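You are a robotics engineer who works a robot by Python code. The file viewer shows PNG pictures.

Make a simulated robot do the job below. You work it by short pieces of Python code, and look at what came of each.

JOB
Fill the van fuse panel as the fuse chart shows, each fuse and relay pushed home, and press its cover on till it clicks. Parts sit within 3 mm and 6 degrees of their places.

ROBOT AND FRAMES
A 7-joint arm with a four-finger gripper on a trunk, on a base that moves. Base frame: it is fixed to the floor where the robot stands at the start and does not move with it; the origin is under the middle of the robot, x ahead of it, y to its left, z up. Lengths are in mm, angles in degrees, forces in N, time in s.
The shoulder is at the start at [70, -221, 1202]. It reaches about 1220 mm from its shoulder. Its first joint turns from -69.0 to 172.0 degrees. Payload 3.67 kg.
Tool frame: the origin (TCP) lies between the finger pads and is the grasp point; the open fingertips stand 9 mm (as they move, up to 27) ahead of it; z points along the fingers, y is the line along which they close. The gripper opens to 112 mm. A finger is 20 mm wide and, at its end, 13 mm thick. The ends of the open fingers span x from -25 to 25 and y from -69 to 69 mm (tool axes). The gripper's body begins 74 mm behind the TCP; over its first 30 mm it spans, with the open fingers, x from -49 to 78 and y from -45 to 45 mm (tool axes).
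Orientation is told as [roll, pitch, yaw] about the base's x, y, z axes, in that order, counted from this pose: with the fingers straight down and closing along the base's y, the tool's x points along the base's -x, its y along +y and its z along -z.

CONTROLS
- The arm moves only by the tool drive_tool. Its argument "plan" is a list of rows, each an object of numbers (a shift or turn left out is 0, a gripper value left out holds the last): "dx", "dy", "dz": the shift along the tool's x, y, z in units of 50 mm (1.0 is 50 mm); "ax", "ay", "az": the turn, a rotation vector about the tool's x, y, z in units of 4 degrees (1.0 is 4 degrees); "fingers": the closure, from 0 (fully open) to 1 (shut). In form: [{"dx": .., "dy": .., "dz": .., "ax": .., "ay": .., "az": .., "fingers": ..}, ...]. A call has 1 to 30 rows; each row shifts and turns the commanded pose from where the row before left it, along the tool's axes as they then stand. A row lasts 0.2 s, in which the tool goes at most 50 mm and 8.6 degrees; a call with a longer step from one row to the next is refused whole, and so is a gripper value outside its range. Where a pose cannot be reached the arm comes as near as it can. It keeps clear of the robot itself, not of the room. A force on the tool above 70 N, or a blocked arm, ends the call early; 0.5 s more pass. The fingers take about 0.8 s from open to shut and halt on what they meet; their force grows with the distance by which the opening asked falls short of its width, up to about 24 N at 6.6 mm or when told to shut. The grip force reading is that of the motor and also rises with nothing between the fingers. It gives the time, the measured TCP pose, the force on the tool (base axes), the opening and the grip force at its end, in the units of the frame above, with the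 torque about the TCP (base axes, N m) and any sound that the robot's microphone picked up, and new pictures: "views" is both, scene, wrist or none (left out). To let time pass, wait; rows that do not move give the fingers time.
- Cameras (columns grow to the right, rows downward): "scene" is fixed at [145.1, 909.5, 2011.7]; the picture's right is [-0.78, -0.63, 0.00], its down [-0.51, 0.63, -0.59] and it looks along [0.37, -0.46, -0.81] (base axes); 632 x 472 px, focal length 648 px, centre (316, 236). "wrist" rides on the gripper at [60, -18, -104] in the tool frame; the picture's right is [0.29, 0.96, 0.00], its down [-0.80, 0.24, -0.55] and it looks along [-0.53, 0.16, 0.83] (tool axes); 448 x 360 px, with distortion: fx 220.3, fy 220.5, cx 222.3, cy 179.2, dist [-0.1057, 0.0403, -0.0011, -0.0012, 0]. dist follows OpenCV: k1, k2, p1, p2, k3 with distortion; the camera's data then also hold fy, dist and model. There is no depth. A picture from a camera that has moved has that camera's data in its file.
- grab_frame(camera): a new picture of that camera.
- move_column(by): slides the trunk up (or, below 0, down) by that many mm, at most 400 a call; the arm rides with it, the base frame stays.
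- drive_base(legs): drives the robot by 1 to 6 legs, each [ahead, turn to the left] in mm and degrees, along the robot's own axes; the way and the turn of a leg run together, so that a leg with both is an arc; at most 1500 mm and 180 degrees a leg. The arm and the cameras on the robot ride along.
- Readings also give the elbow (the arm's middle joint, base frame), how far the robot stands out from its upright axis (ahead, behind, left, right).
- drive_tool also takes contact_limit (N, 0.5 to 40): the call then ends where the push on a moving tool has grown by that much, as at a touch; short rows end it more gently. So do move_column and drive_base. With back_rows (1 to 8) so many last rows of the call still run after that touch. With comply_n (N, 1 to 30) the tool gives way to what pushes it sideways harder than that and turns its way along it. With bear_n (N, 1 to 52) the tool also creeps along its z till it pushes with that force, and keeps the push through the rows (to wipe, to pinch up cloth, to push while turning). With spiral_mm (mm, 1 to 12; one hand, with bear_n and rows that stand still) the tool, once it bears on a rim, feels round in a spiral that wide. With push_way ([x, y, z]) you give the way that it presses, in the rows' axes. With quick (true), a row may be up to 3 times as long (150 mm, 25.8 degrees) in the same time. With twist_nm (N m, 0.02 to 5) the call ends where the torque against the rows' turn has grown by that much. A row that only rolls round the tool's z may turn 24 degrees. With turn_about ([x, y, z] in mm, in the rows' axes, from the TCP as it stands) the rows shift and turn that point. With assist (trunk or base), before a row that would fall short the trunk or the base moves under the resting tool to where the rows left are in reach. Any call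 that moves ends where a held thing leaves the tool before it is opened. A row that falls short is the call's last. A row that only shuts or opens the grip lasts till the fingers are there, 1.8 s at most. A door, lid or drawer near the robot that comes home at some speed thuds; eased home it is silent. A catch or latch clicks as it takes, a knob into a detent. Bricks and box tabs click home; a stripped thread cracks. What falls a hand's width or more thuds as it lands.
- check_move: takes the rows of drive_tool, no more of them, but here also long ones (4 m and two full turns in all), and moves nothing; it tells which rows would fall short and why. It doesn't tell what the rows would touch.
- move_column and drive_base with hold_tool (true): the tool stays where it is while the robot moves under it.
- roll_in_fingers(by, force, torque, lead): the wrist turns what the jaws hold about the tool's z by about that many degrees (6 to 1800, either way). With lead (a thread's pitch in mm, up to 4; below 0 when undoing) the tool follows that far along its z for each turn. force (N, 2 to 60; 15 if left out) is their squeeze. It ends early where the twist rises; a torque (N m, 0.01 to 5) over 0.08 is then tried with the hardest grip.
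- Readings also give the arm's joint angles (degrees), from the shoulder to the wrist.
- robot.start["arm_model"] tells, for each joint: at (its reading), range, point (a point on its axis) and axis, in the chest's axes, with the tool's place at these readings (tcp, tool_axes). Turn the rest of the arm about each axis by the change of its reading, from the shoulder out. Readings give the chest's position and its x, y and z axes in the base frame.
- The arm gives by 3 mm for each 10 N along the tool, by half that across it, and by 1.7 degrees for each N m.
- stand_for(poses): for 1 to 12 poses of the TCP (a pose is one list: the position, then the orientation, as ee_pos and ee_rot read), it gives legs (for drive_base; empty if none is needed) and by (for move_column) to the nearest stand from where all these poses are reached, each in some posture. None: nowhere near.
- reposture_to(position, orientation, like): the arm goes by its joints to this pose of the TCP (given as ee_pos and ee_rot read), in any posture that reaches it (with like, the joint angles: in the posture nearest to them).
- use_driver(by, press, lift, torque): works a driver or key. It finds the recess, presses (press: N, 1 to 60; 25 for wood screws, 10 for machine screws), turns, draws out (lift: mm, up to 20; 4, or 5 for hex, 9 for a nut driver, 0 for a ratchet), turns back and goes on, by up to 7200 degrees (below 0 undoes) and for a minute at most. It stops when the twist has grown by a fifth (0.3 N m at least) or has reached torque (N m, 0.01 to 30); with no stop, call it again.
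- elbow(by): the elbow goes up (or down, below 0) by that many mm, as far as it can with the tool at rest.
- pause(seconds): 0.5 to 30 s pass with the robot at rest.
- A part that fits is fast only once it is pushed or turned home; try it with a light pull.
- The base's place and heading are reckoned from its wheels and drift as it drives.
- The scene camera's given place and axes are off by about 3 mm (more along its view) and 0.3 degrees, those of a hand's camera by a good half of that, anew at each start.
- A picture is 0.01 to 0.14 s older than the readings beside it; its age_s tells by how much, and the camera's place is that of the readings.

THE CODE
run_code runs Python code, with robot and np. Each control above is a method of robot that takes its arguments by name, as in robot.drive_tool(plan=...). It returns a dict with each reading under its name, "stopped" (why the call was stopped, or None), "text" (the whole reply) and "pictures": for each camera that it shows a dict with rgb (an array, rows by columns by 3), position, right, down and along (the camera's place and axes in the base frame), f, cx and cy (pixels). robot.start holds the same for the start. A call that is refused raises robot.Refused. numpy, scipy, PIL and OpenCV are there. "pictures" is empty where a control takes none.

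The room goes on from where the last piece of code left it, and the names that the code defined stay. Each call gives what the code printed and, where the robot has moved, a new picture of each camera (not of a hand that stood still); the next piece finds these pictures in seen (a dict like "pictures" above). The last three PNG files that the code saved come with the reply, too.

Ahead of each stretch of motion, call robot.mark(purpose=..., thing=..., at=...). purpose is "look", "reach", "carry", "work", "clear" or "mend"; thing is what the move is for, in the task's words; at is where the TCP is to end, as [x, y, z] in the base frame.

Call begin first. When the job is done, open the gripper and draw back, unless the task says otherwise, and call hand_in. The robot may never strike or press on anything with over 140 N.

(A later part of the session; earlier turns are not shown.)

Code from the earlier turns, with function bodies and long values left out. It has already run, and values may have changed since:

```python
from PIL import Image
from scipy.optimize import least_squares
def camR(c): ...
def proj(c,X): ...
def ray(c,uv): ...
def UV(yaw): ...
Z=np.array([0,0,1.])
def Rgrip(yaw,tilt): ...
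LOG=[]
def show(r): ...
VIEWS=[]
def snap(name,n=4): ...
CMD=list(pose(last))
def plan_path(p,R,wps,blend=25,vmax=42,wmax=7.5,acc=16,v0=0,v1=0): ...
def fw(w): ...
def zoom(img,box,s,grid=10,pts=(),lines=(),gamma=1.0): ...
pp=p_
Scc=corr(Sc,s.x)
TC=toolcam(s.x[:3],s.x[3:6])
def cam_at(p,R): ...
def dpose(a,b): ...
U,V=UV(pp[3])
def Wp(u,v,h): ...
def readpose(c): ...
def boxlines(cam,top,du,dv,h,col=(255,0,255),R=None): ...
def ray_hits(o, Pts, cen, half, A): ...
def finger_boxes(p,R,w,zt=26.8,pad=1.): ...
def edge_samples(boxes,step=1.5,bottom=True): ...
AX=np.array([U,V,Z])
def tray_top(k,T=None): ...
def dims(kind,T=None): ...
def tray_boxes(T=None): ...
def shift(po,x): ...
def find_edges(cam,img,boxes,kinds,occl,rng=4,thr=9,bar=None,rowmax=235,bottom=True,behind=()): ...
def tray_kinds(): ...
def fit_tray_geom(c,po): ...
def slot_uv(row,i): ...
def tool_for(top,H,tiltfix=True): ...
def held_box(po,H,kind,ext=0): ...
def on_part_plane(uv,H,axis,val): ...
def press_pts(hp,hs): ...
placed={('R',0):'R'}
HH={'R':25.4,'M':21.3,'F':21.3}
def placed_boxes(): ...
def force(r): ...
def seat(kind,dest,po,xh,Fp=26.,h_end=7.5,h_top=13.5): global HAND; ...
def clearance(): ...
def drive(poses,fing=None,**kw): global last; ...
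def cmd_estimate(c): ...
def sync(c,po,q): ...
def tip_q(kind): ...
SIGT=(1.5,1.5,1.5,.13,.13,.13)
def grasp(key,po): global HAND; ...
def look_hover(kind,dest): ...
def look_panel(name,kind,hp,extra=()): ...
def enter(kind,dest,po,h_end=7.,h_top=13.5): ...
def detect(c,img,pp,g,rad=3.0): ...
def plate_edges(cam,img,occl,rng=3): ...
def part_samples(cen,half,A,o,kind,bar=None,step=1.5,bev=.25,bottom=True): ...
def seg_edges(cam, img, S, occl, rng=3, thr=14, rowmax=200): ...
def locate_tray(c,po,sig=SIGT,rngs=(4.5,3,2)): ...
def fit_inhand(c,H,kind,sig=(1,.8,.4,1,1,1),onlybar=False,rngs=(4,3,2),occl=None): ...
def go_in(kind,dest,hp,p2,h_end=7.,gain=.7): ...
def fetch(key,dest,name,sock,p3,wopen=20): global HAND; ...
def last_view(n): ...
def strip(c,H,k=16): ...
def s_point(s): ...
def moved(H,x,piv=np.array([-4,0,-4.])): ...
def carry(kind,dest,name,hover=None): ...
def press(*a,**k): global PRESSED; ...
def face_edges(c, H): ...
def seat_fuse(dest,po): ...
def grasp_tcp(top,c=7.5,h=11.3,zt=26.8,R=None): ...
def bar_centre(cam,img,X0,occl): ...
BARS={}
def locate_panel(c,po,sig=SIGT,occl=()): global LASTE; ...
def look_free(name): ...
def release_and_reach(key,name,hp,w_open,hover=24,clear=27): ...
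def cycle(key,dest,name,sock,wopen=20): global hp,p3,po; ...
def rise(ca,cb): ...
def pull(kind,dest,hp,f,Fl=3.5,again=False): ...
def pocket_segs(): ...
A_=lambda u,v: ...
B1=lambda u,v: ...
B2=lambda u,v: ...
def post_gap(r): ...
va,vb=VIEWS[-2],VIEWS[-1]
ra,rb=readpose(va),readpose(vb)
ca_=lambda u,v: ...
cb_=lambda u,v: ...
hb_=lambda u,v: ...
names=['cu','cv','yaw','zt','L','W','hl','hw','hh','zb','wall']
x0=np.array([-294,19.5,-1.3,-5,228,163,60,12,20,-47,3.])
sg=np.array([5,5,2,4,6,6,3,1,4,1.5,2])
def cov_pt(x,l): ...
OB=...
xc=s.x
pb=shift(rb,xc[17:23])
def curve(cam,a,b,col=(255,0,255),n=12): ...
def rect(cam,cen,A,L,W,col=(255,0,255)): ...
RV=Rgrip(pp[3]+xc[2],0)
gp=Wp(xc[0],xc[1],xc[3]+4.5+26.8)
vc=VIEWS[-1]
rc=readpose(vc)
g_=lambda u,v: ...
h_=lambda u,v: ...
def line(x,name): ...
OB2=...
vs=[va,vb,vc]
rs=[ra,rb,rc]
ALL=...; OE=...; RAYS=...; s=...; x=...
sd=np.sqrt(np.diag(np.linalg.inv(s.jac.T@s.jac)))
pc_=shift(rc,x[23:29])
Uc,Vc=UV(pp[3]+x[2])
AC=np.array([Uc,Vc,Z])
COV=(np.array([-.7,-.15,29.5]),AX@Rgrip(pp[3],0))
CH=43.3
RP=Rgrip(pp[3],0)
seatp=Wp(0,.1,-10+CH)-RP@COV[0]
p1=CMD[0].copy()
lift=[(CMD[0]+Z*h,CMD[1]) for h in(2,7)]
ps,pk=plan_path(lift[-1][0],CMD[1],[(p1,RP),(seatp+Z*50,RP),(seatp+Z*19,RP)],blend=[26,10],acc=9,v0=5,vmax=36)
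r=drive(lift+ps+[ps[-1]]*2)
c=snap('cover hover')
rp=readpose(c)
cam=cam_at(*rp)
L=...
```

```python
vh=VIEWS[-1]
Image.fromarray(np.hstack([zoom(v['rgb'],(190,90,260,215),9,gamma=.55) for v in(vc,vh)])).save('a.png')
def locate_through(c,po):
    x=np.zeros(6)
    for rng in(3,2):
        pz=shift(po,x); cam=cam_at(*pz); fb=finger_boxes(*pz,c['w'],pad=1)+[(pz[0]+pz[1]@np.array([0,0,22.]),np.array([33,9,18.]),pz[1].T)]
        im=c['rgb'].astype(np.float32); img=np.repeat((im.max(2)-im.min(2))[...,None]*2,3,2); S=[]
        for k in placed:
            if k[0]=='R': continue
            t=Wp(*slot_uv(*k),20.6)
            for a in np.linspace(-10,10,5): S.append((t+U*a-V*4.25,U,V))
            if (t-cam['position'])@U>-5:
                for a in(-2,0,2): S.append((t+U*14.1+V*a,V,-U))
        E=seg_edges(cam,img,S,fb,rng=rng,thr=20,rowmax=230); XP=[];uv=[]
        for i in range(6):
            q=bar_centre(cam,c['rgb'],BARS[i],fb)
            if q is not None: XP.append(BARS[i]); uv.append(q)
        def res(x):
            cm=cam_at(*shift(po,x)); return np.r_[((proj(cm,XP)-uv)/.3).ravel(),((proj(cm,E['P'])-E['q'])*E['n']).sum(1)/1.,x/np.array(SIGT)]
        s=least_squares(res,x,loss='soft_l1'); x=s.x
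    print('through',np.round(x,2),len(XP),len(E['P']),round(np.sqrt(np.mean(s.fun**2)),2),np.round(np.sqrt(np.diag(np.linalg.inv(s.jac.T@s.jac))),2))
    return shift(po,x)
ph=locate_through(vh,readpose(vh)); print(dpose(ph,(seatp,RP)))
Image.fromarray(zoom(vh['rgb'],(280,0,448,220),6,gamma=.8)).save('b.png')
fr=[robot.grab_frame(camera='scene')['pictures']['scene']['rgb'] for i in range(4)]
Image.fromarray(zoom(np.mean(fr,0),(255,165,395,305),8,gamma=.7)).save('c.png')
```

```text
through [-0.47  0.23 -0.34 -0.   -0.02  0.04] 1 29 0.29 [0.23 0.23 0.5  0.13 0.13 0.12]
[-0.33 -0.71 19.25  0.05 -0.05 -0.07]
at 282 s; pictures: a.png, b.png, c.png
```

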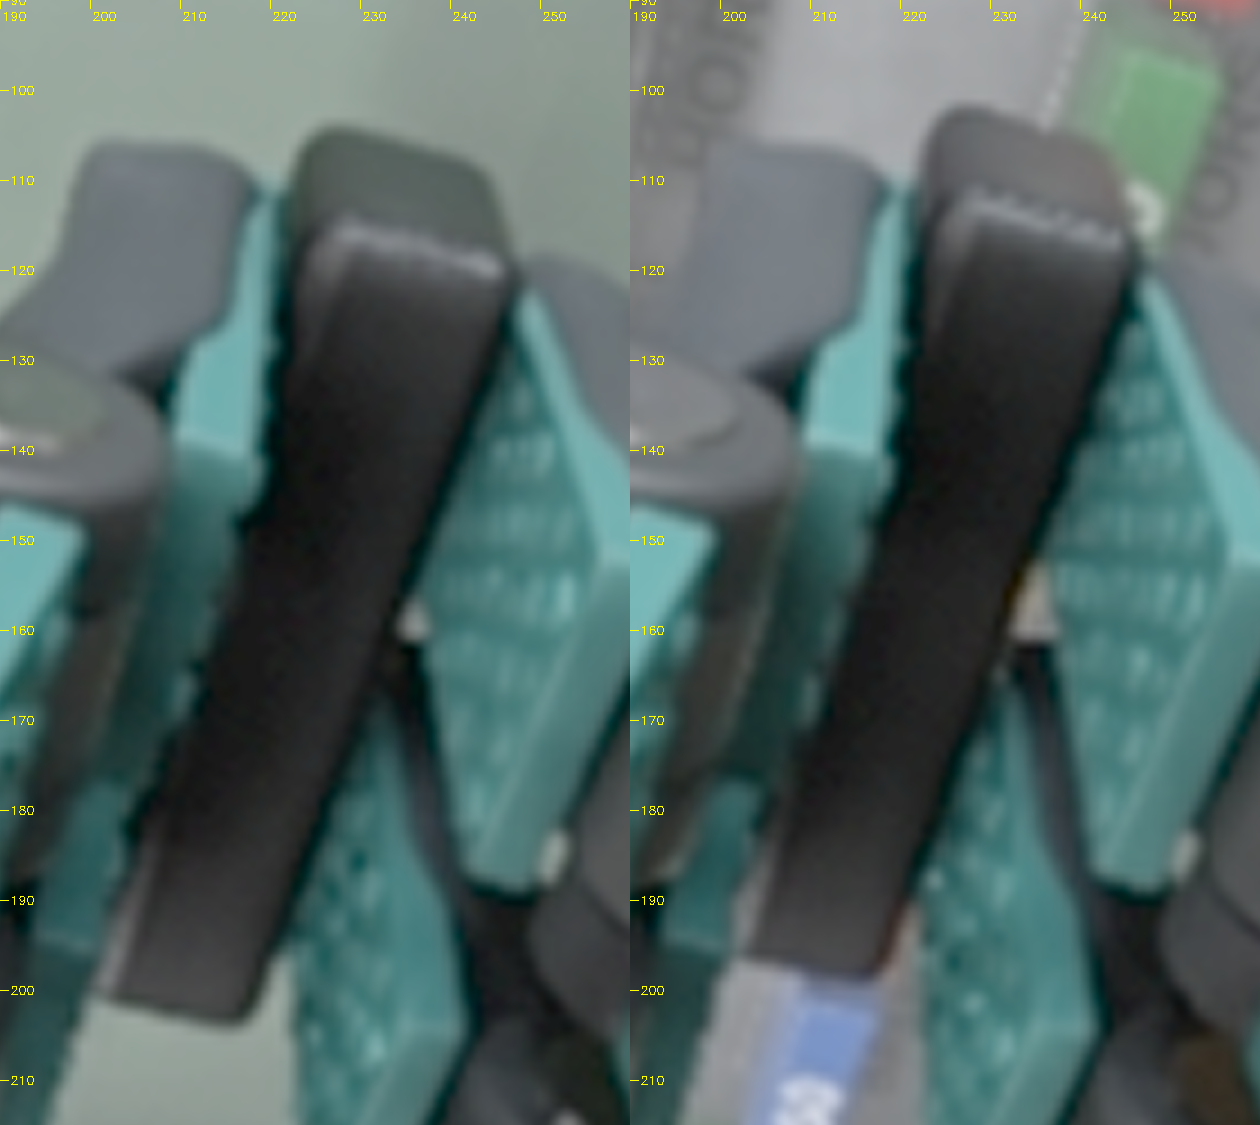

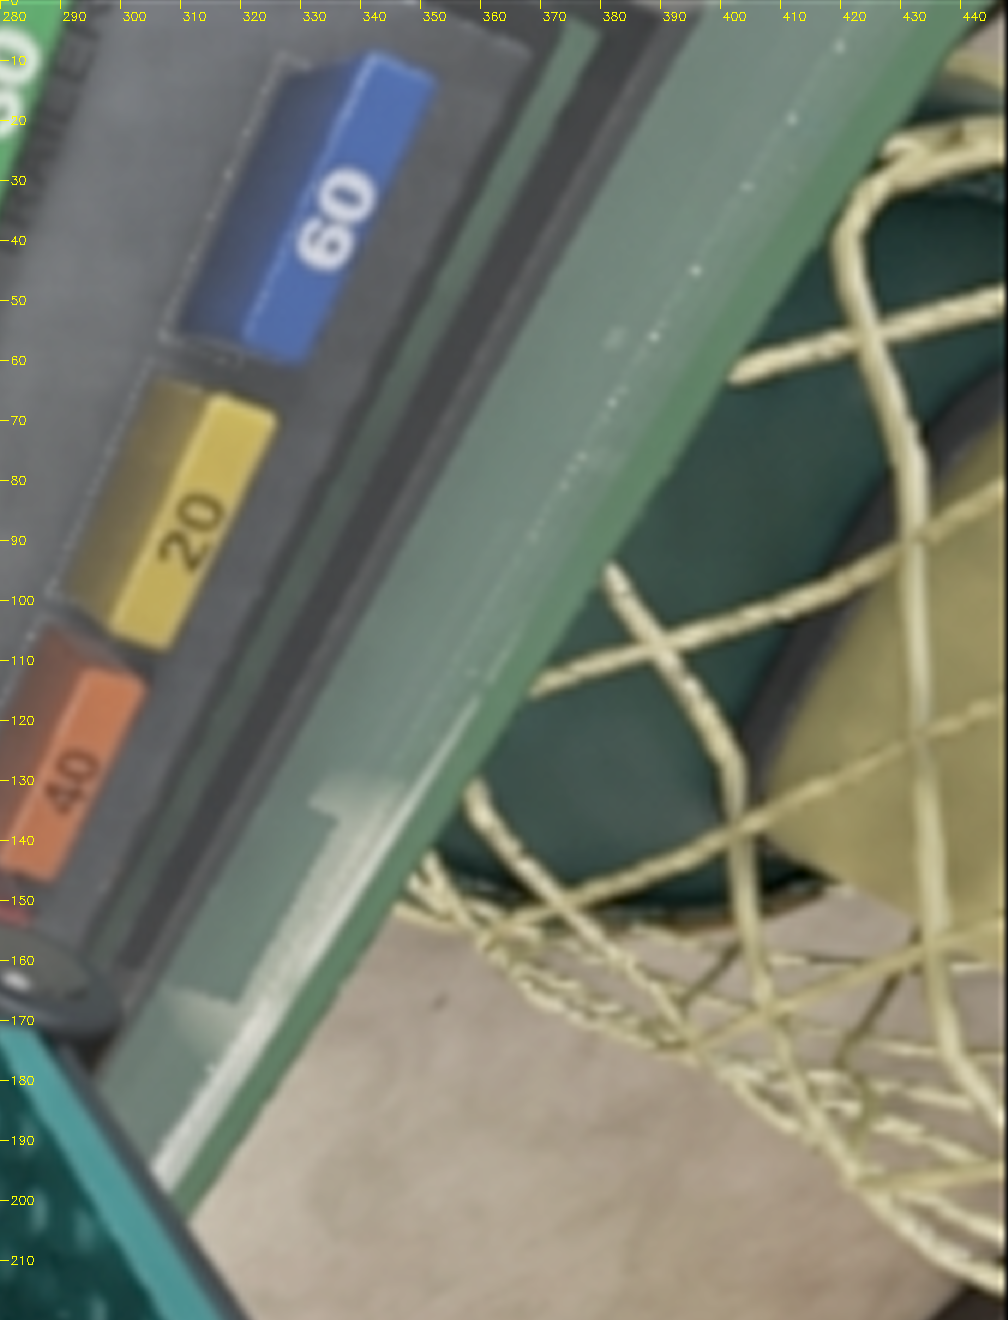

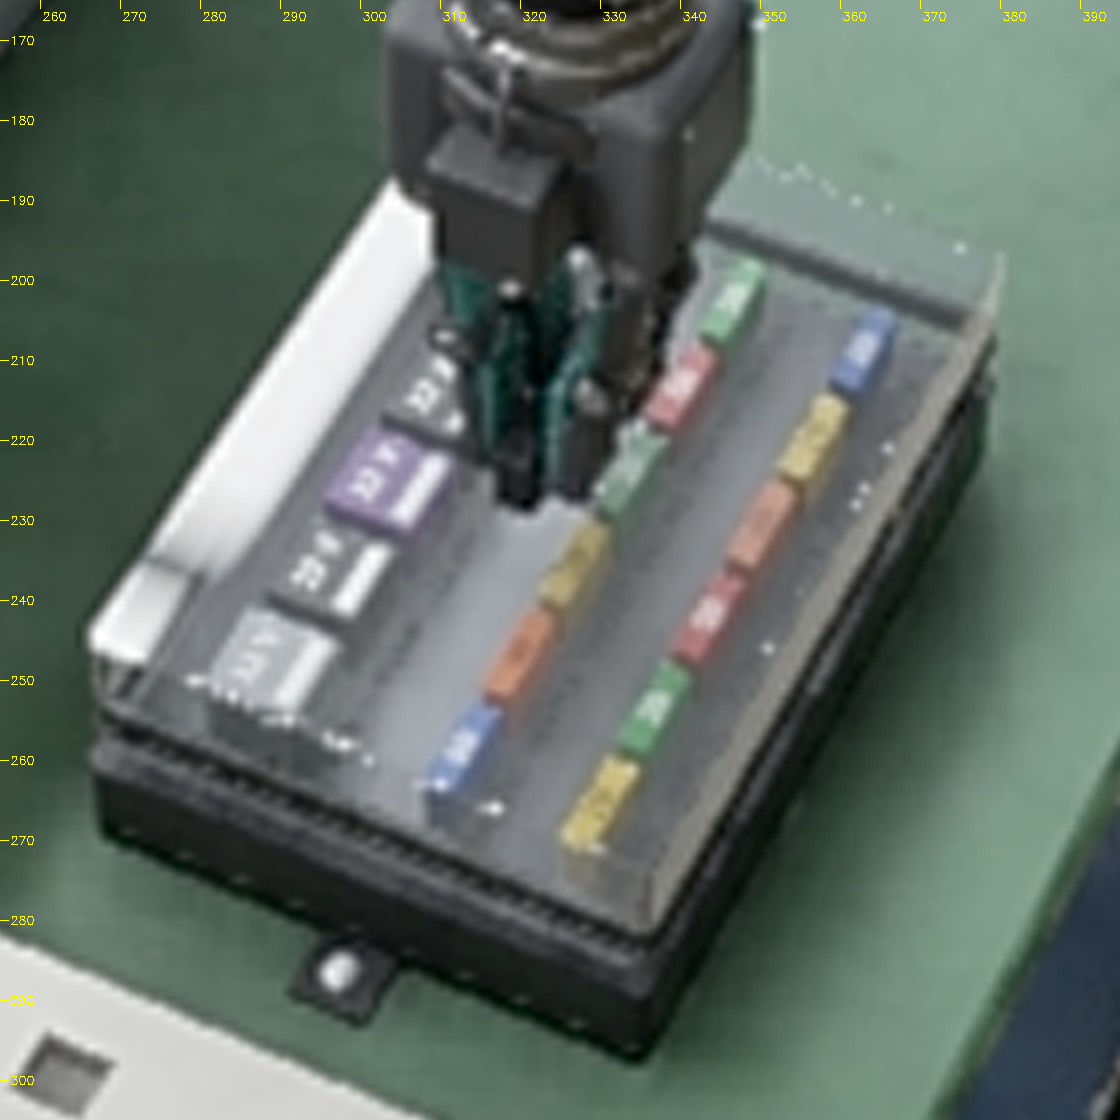

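```python
sync(vh,ph,np.array([0,0,70.]))
print(AX@(CMD[0]-seatp))
robot.mark(purpose='carry',thing='cover',at=[float(x) for x in seatp+Z*4])
poses=[(seatp+Z*h,RP) for h in (15,11,8,6,4.5,3)]
r=drive(poses,contact_limit=6,views='both')
show(r); print([l for l in r['text'].split('\n') if 'heard' in l or 'stop' in l]); print(force(r)); print(AX@(CMD[0]-seatp))
```

```text
vis-DR [-0.66 -0.95 -0.49  0.04 -0.03 -0.08]
[-0.36867396 -0.76327328 19.24984632]
{'stopped': "stopped in row 6: the force on the tool changed by as much as was asked; the commanded pose now lies on the row's line, as far along as the tool got", 'time': 283.7, 'ee_pos': [661.9, 227.3, 931.6], 'ee_rot': [0.0, 0.0, 102.1], 'wrist_force': [-4.5, -2.9, -1.4], 'torque': [0.37, 0.11, 0.09], 'grip_width': 14.1, 'gripper_force': 24.5}
['heard: snap', "stopped in row 6: the force on the tool changed by as much as was asked; the commanded pose now lies on the row's line, as far along as the tool got"]
[-1.89382968 -5.00733553 -1.4       ]
[0.57138376 0.05156322 4.42085391]
at 284 s; pictures: scene, wrist
```

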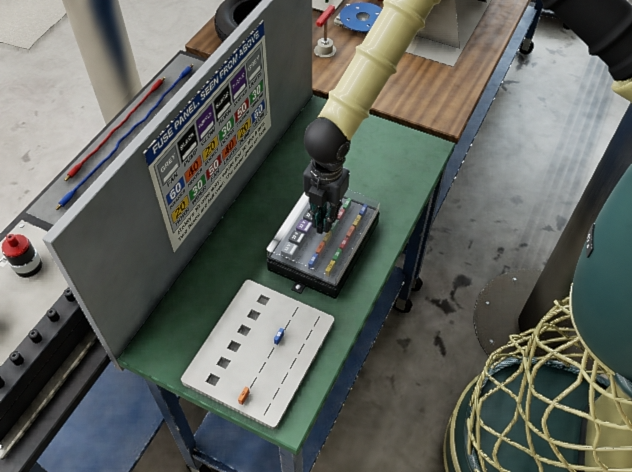

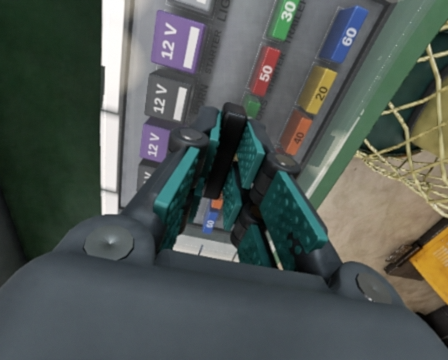

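```python
print(r['text'])
vc=snap('wrist') if False else None
print(VIEWS[-1].keys())
```

```text
time: 283.7
ee_pos: [661.9, 227.3, 931.6]
ee_rot: [0.0, 0.0, 102.1]
wrist_force: [-4.5, -2.9, -1.4]
torque: [0.37, 0.11, 0.09]
grip_width: 14.1
gripper_force: 24.5
joint angles: [123.1, 17.8, 40.9, 106.5, -62.6, -49.4, -16.4]
elbow: [601.6, -145.4, 1451.7]
joints allow a turn about the tool's z of: [220.0, -160.0]
trunk travel left (down, up): [-650.0, 190.0]
robot x, y, heading: [-0.1, 3.4, 21.5]
stands out: [761.0, 280.0, 300.0, 446.0]
chest position: [-0.8, 2.9, 1200.8]
chest axes: [[0.9308, 0.3654, 0.0], [-0.3654, 0.9308, 0.0002], [0.0001, -0.0002, 1.0]]
heard: snap
stopped in row 6: the force on the tool changed by as much as was asked; the commanded pose now lies on the row's line, as far along as the tool got
dict_keys(['position', 'right', 'down', 'along', 'f', 'cx', 'cy', 'fy', 'dist', 'model', 'age_s', 'rgb', 'name', 'p', 'R', 'w', 'cmd', 'F'])
at 284 s; pictures: none, as the robot has not moved
```

```python
vc=snap('cover_snap')
pc=locate_through(vc,readpose(vc)); print(AX@(pc[0]-seatp), dpose(pc,(seatp,RP)))
sc=np.mean([robot.grab_frame(camera='scene')['pictures']['scene']['rgb'] for i in range(8)],0).round().astype(np.uint8)
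top=Wp(0,.1,-10+CH)
from PIL import Image
a=zoom(sc,(255,180,395,310),7,gamma=.6); b=zoom(sc,(255,180,395,310),7,gamma=.6,lines=boxlines(Scc,top,231,164,CH))
Image.fromarray(np.hstack([a,b])).save('s1.png')
Image.fromarray(np.hstack([zoom(vh['rgb'],(150,80,330,260),5,gamma=.7),zoom(vc['rgb'],(150,80,330,260),5,gamma=.7)])).save('w1.png')
cam=cam_at(*pc)
Image.fromarray(zoom(vc['rgb'],(60,0,448,280),3,gamma=.8)).save('w2.png')
```

```text
through [ 0.56 -0.28 -0.65 -0.   -0.01  0.06] 1 27 0.34 [0.21 0.21 0.45 0.13 0.13 0.13]
[0.13534791 0.01944824 4.71183281] [ 0.14  0.02  4.71 -0.03 -0.01  0.03]
at 284 s; pictures: s1.png, w1.png, w2.png
```

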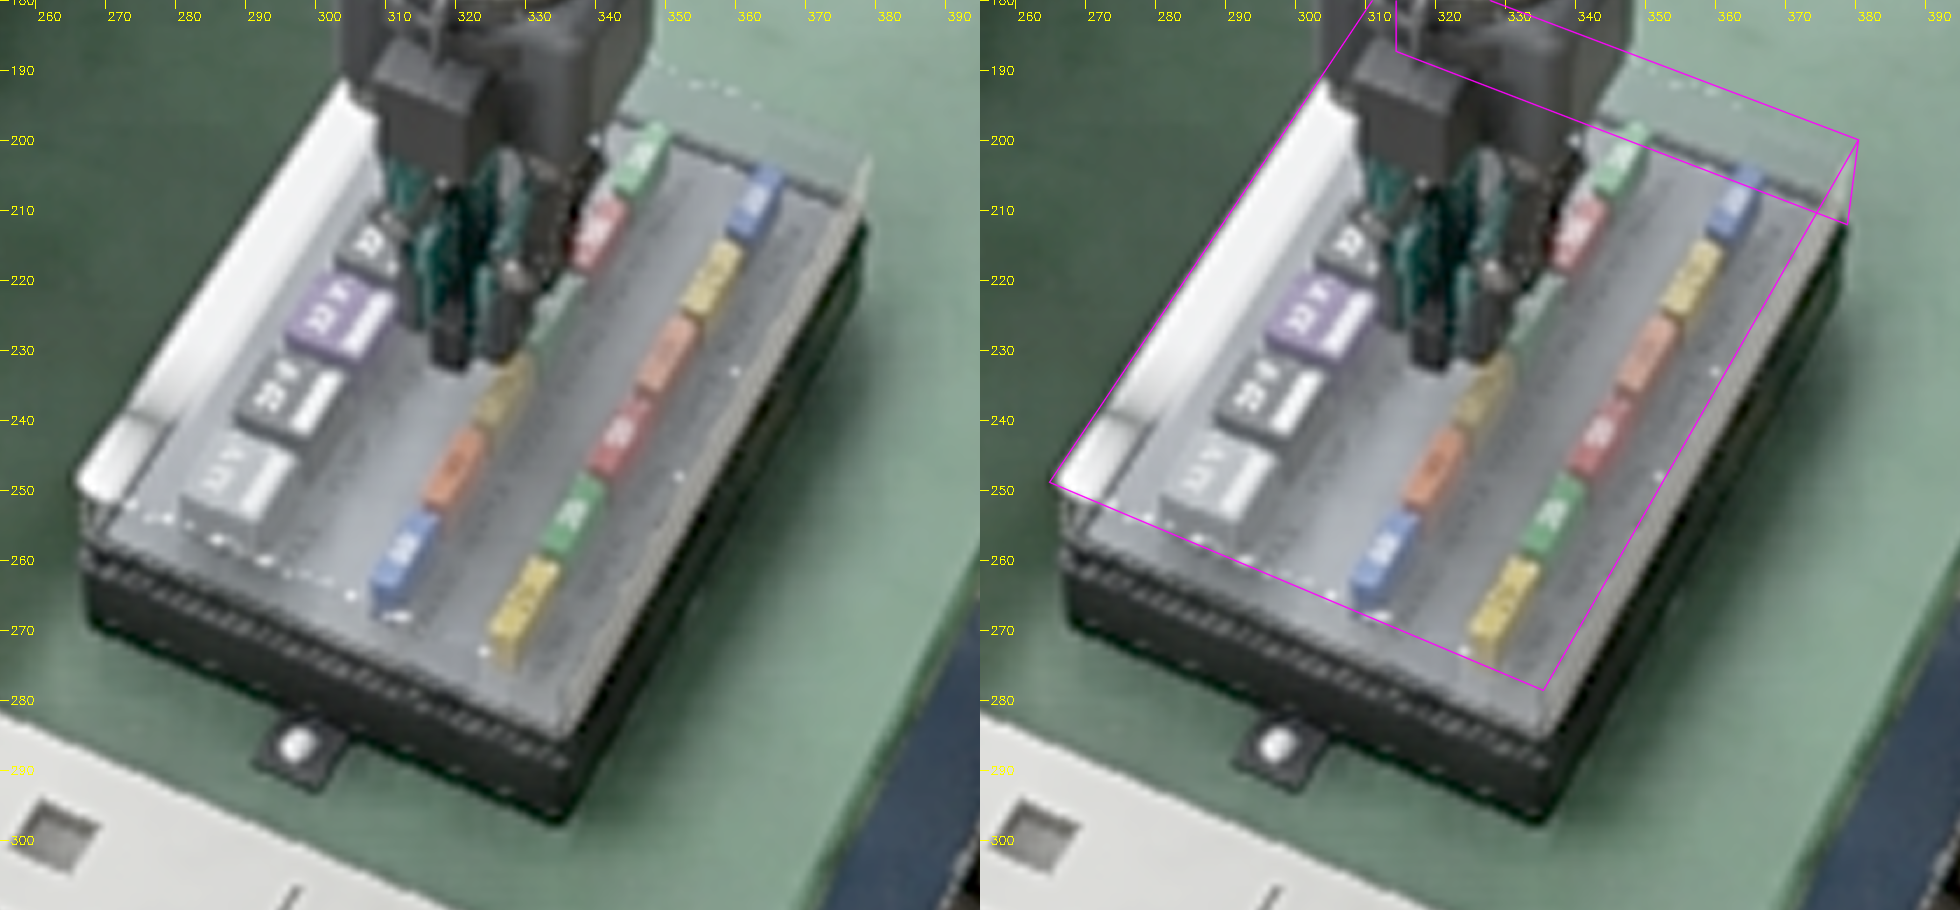

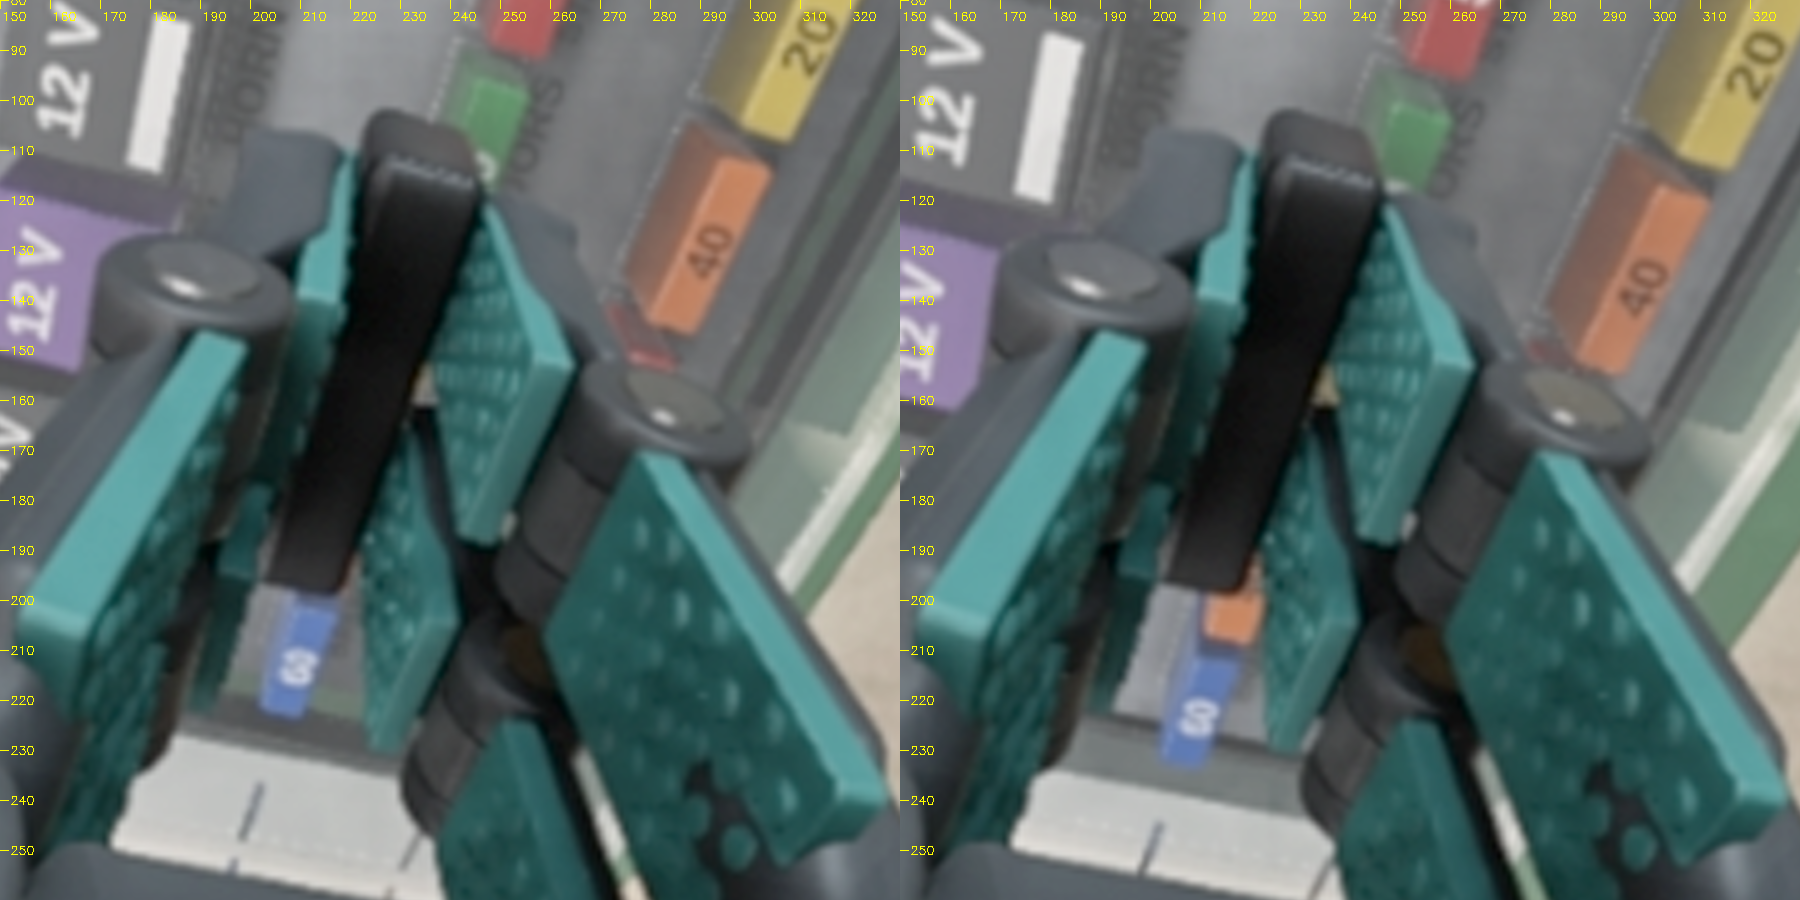

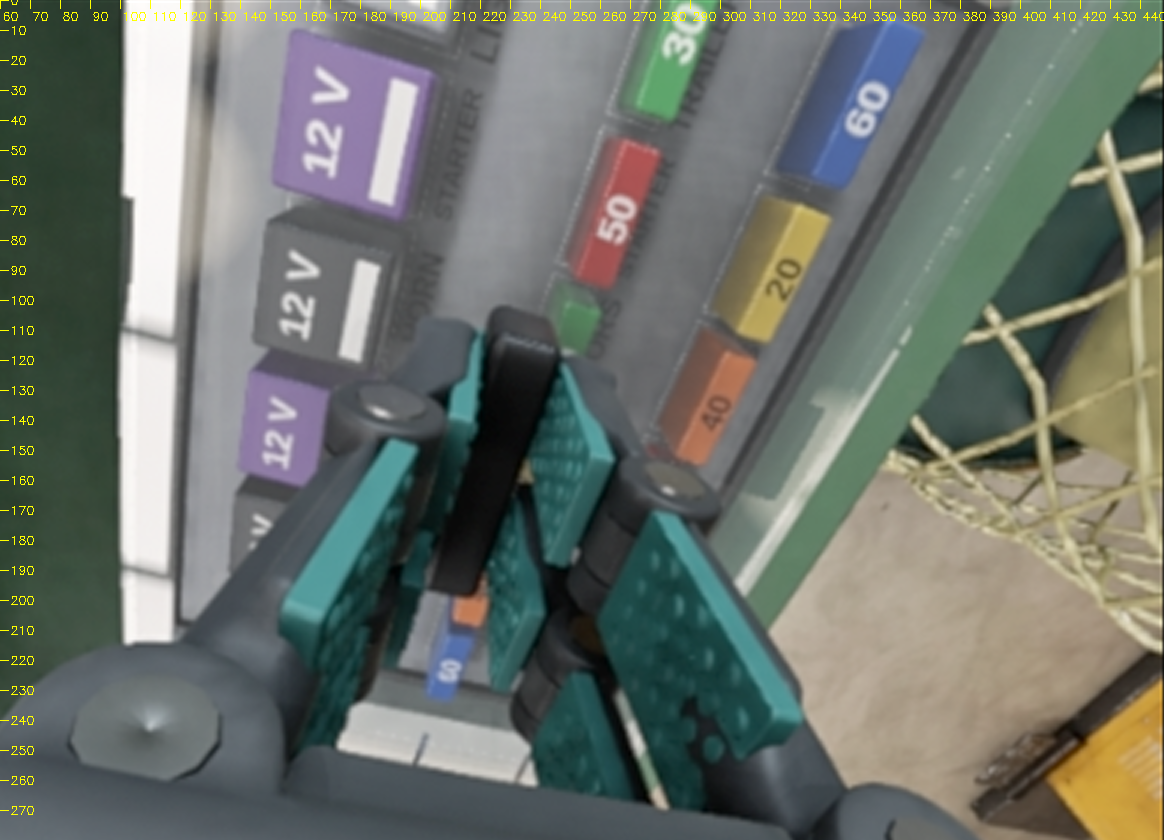

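```python
p0=CMD[0]-V*.6-U*.3
robot.mark(purpose='work',thing='cover',at=[float(x) for x in p0])
r=drive([(p0-Z*h,RP) for h in (2,4.5,6.5,7,7,7)],views='wrist')
show(r); print([l for l in r['text'].split('\n') if 'heard' in l or 'stop' in l]); print(force(r))
vp=snap('cover_press'); pq=locate_through(vp,readpose(vp)); print(dpose(pq,(seatp,RP)))
Image.fromarray(np.hstack([zoom(vc['rgb'],(150,80,330,260),5,gamma=.7),zoom(vp['rgb'],(150,80,330,260),5,gamma=.7)])).save('w1.png')
```

```text
{'stopped': None, 'time': 285.0, 'ee_pos': [661.9, 227.3, 931.6], 'ee_rot': [-0.1, 0.0, 102.1], 'wrist_force': [-2.9, -5.1, 16.2], 'torque': [0.28, 0.16, 0.09], 'grip_width': 14.1, 'gripper_force': 23.9}
[]
[-2.40403189 -3.38826367 14.92      ]
through [ 0.55 -0.29 -0.63  0.   -0.01  0.06] 1 27 0.34 [0.21 0.21 0.45 0.13 0.13 0.13]
[ 0.13 -0.02  4.72 -0.1  -0.02  0.04]
at 285 s; pictures: scene, wrist, w1.png
```

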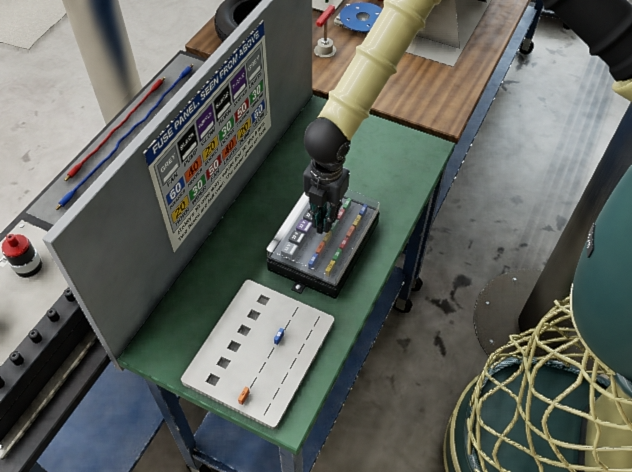

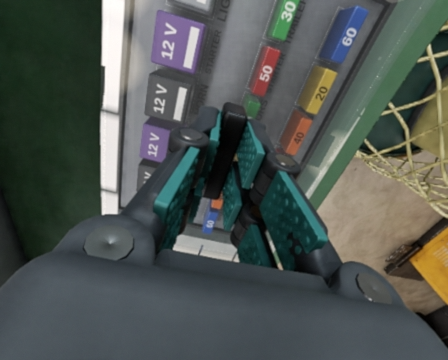

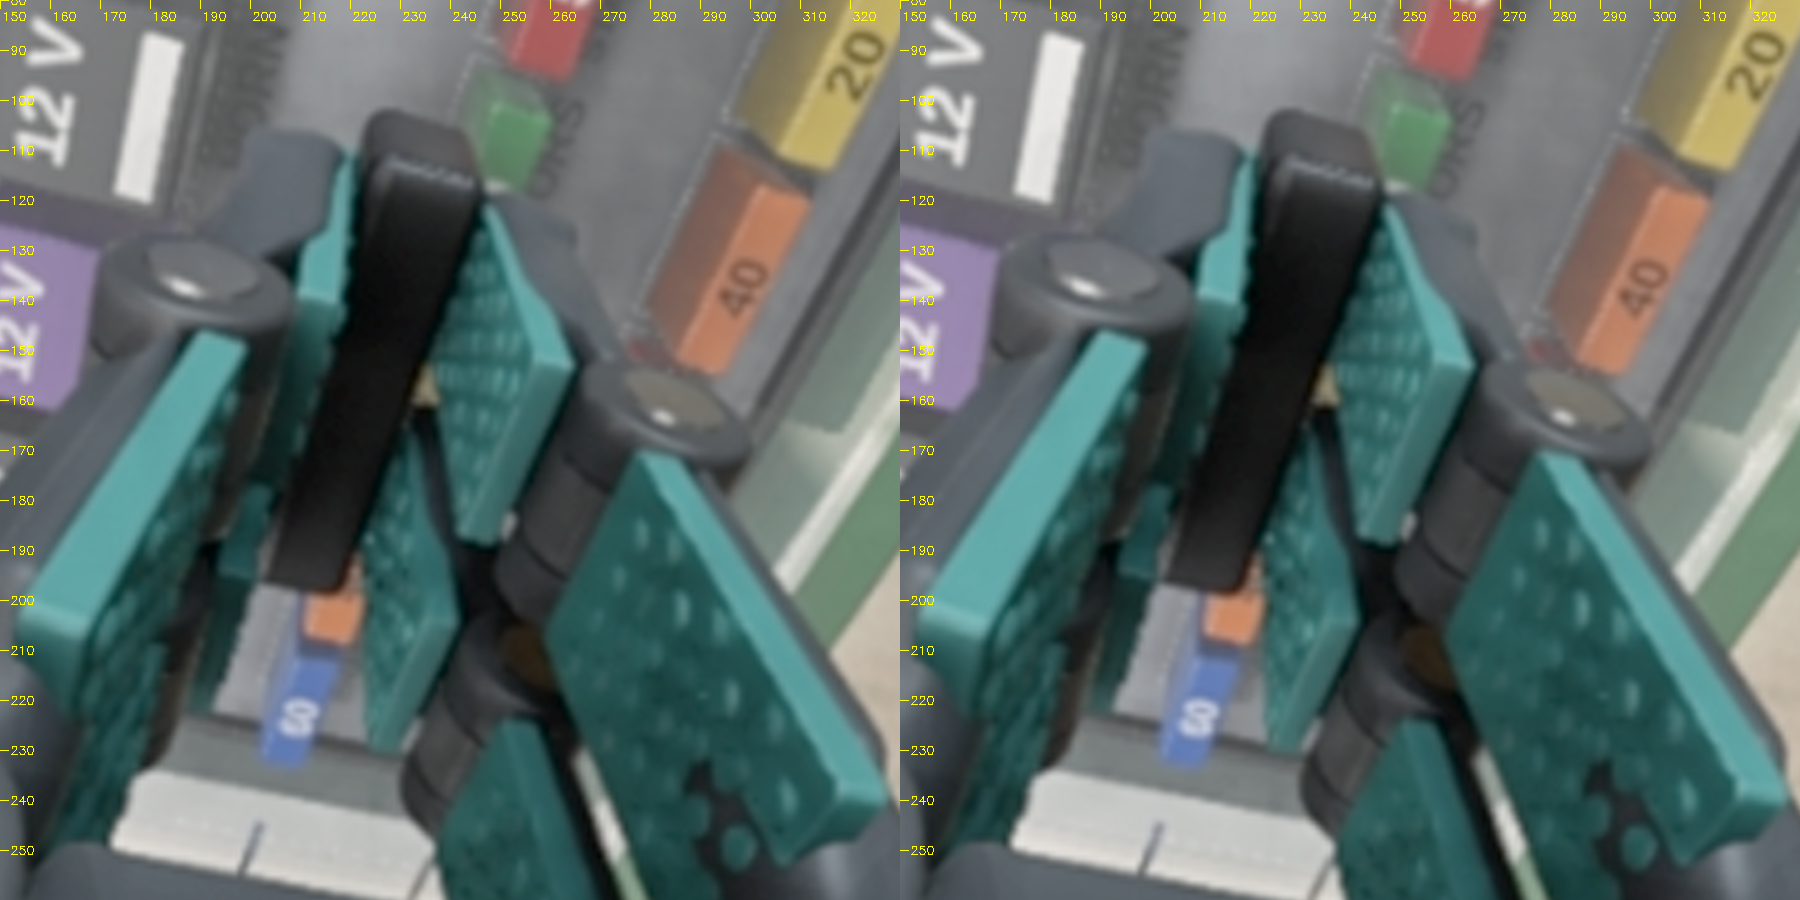

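```python
import re
for t in LOG:
    if 'heard' in t:
        g=lambda k:(re.search(k+r': (.*)',t) or [0,''])[1]
        print(g('time'),g('wrist_force'),g('mean force'),g('heard'),'STOP' if 'stopped' in t else '')
robot.mark(purpose='work',thing='cover',at=[float(x) for x in p0])
r=drive([(p0+Z*h,RP) for h in (-3.5,-.5,1.2,1.2,1.2,1.2)],views='wrist')
show(r); print([l for l in r['text'].split('\n') if 'heard' in l or 'stop' in l]); print(force(r))
vq=snap('cover_pull'); pq=locate_through(vq,readpose(vq)); print(dpose(pq,(seatp,RP)))
Image.fromarray(np.hstack([zoom(vp['rgb'],(150,80,330,260),5,gamma=.7),zoom(vq['rgb'],(150,80,330,260),5,gamma=.7)])).save('w1.png')
```

```text
23.4 [0.8, -3.3, 24.4] [1.0, -3.79, 25.75] snap 
35.8 [-2.3, 0.6, 21.9] [-2.26, 1.1, 22.6] snap 
48.3 [-0.5, -0.3, 23.7] [-0.31, -0.44, 24.05] snap 
62.6 [1.4, 2.6, 22.9] [1.23, 2.26, 23.48] snap 
75.1 [-4.6, -1.4, 25.5] [-4.82, -1.54, 25.46] snap 
89.4 [-2.0, 1.1, 28.1] [-2.71, 0.9, 28.6] snap 
103.5 [-0.7, 1.5, 21.6] [-1.47, 1.04, 22.49] snap 
115.1 [-0.4, 0.0, 24.4] [-0.91, -0.18, 22.97] snap 
128.7 [-0.4, -2.1, 26.4] [0.41, -2.63, 25.59] snap 
144.2 [2.2, 1.4, 19.0] [1.16, 1.42, 19.94] snap 
159.8 [2.6, -3.5, 17.9] [2.15, -2.89, 18.09] snap 
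175.7 [-3.4, 0.8, 27.4] [-2.06, 0.18, 26.32] snap 
190.5 [-1.5, 1.5, 21.1] [-2.37, 0.98, 20.58] snap 
204.1 [-1.2, -1.0, 24.3] [-0.66, -0.36, 23.21] snap 
222.1 [1.3, 1.7, 23.8] [1.57, 1.56, 23.07] snap 
237.5 [-3.9, -0.8, 19.2] [-4.02, 0.0, 18.42] snap 
253.3 [0.7, -2.4, 23.4] [0.38, -3.05, 22.69] snap 
269.0 [0.8, 1.5, 25.6] [0.73, 1.1, 25.52] snap 
283.7 [-4.5, -2.9, -1.4]  snap STOP
{'stopped': None, 'time': 286.3, 'ee_pos': [661.9, 227.3, 931.6], 'ee_rot': [0.0, 0.0, 102.1], 'wrist_force': [-2.4, -2.6, -3.8], 'torque': [0.32, 0.12, 0.09], 'grip_width': 14.1, 'gripper_force': 23.3}
[]
[-0.45755143 -3.59542024 -4.09      ]
Traceback (most recent call last):
  File "code92", line 9, in <module>
    vq=snap('cover_pull'); pq=locate_through(vq,readpose(vq)); print(dpose(pq,(seatp,RP)))
                              ~~~~~~~~~~~~~~^^^^^^^^^^^^^^^^^
  File "code86", line 11, in locate_through
    t=Wp(*slot_uv(*k),20.6)
          ~~~~~~~^^^^
  File "code24", line 13, in slot_uv
    def slot_uv(row,i): return ((2.5-i)*34,{'R':g[1],'M':g[2],'F':g[3]}[row])
                                                ~^^^
TypeError: 'function' object is not subscriptable
at 286 s; pictures: scene, wrist
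```

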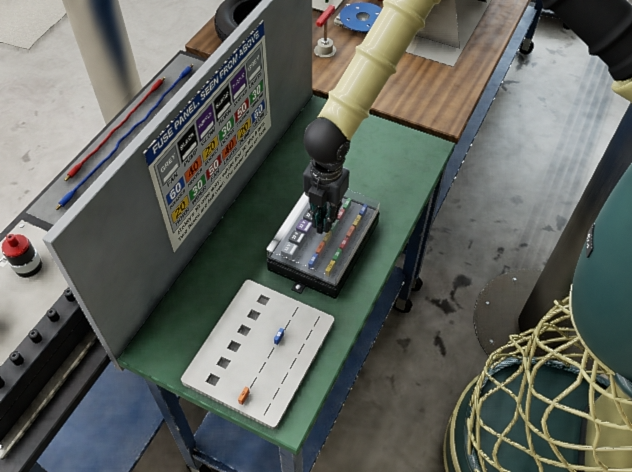

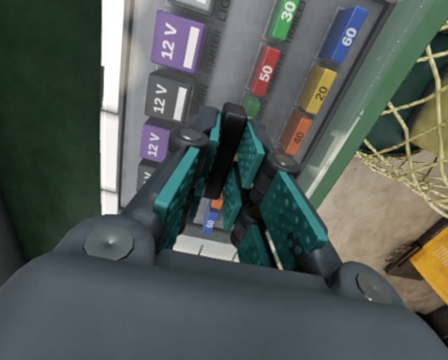

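```python
print('picture change under pull',np.abs(vq['rgb'].astype(float)-vp['rgb']).mean())
endp=p0+Z*160-U*90-V*40
robot.mark(purpose='clear',thing='cover',at=[float(x) for x in endp])
path,pk=plan_path(p0,RP,[(p0+Z*60,RP),(endp,RP)],blend=30)
poses=[(p0,RP),(p0,RP),(p0,RP)]+path
n=len(path)
fing=[fw(22),fw(36),fw(45)]+[max(0.,fw(45)*(1-(i+1)/(n*.7))) for i in range(n)]
print(np.round(fing,2))
r=drive(poses,fing=fing,views='both')
show(r); print([l for l in r['text'].split('\n') if 'heard' in l or 'stop' in l])
vf=snap('final')
Image.fromarray(zoom(vf['rgb'],(60,0,400,260),4,grid=0,gamma=.8)).save('w2.png')
sc=np.mean([robot.grab_frame(camera='scene')['pictures']['scene']['rgb'] for i in range(8)],0).round().astype(np.uint8)
Image.fromarray(zoom(sc,(135,10,400,320),5,grid=0,gamma=.7)).save('s1.png')
```

```text
picture change under pull 2.9877004794973545
[0.8  0.68 0.6  0.49 0.38 0.28 0.17 0.06 0.   0.   0.  ]
{'stopped': None, 'time': 289.5, 'ee_pos': [643.0, 130.8, 1093.3], 'ee_rot': [0.1, 0.0, 102.1], 'wrist_force': [-0.1, -0.5, 0.0], 'torque': [-0.04, -0.01, -0.01], 'grip_width': 111.6, 'gripper_force': 0.1}
[]
at 290 s; pictures: scene, wrist, w2.png, s1.png
```

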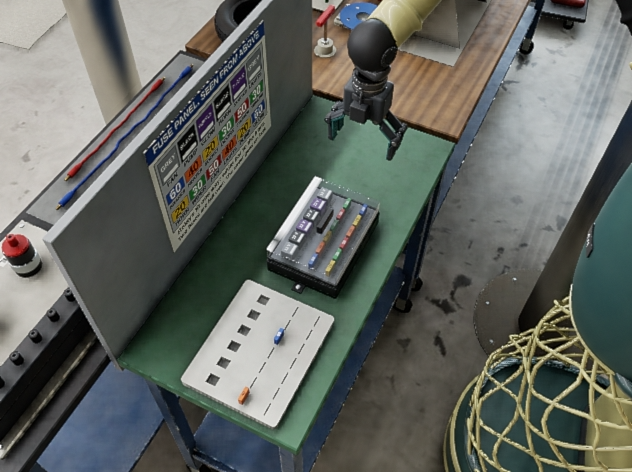

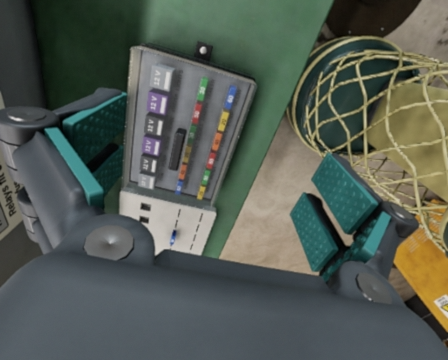

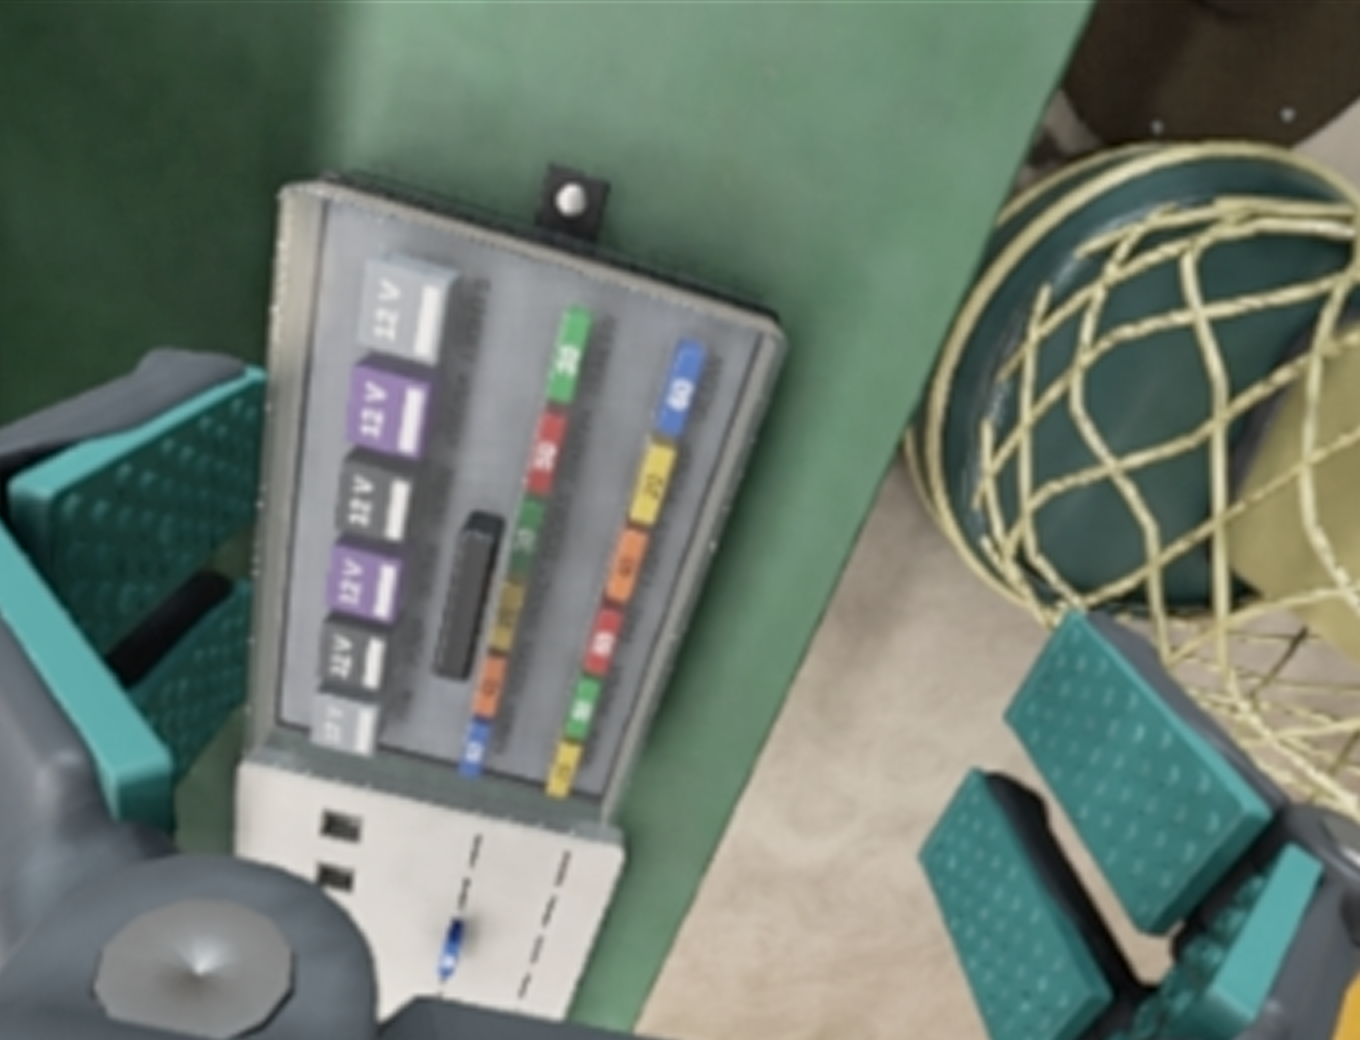

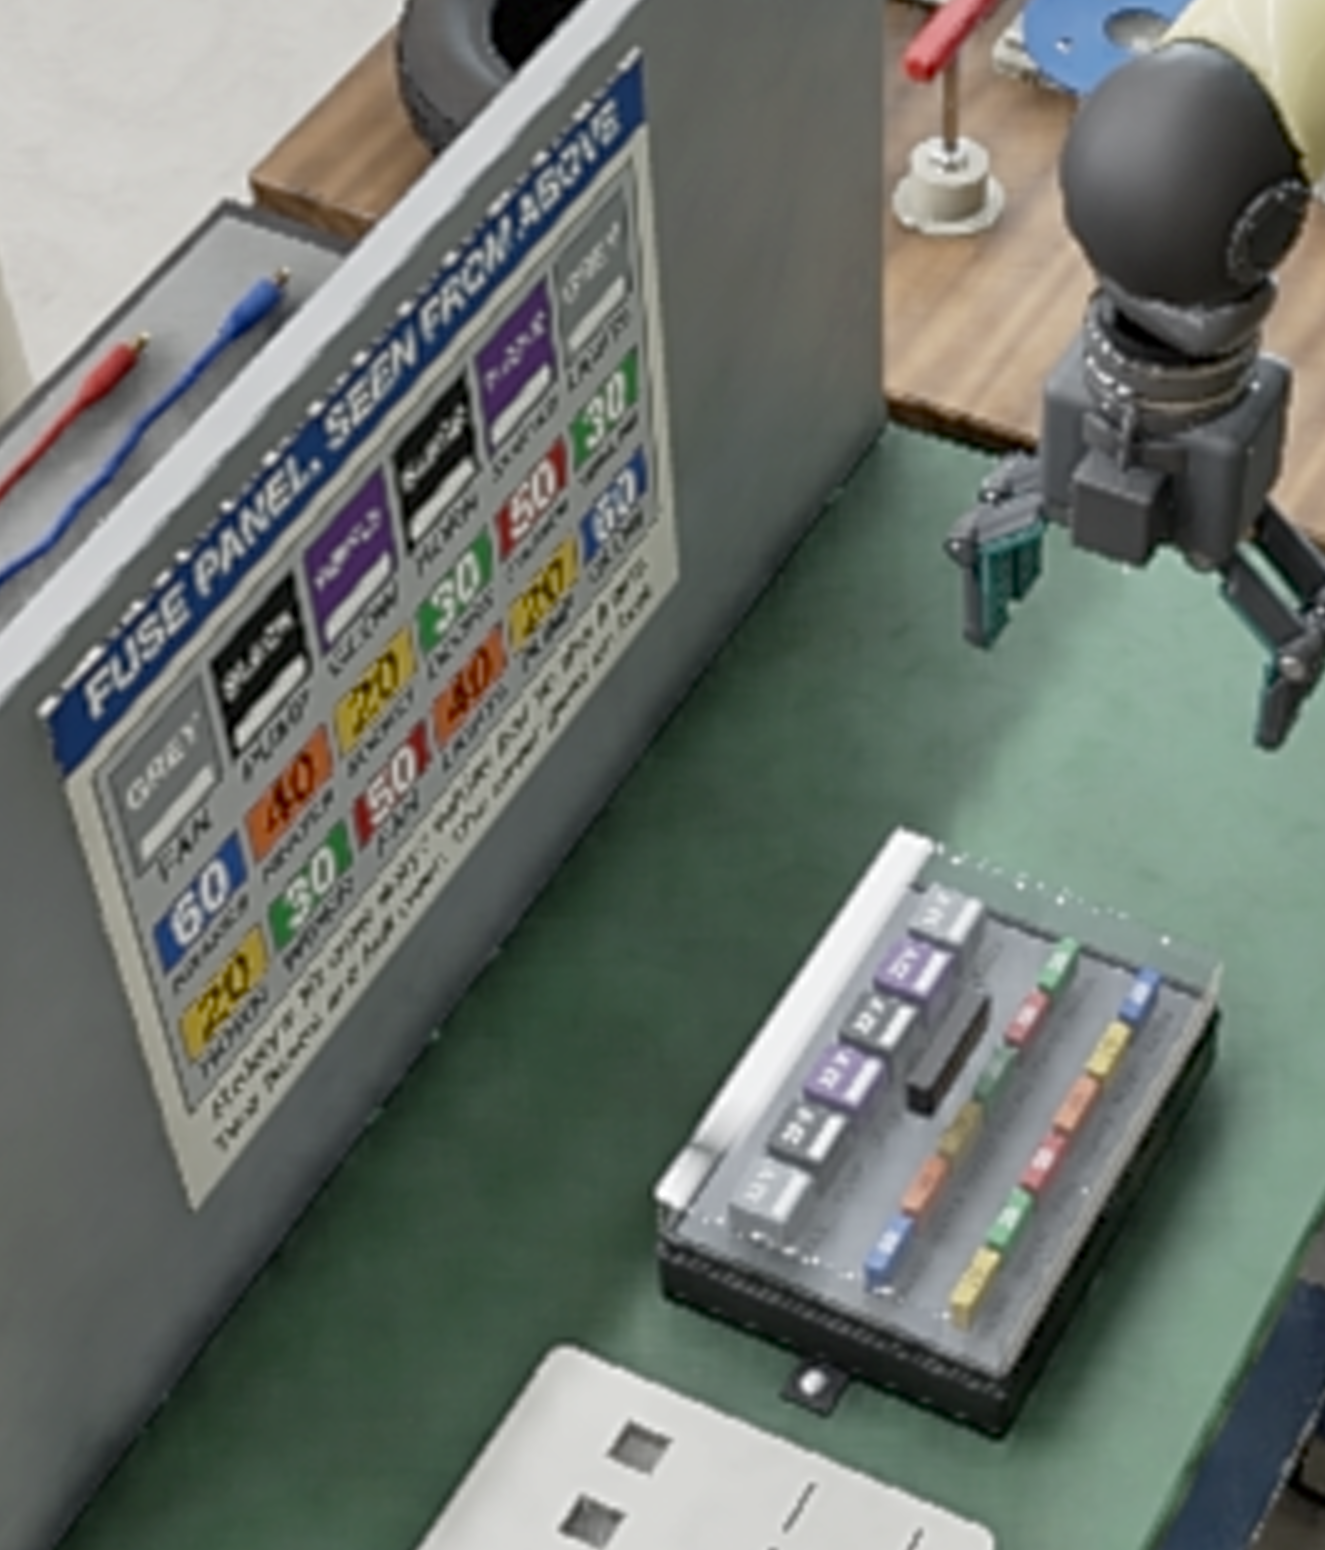

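Request:
hand_in()

```text
Handed in.
```

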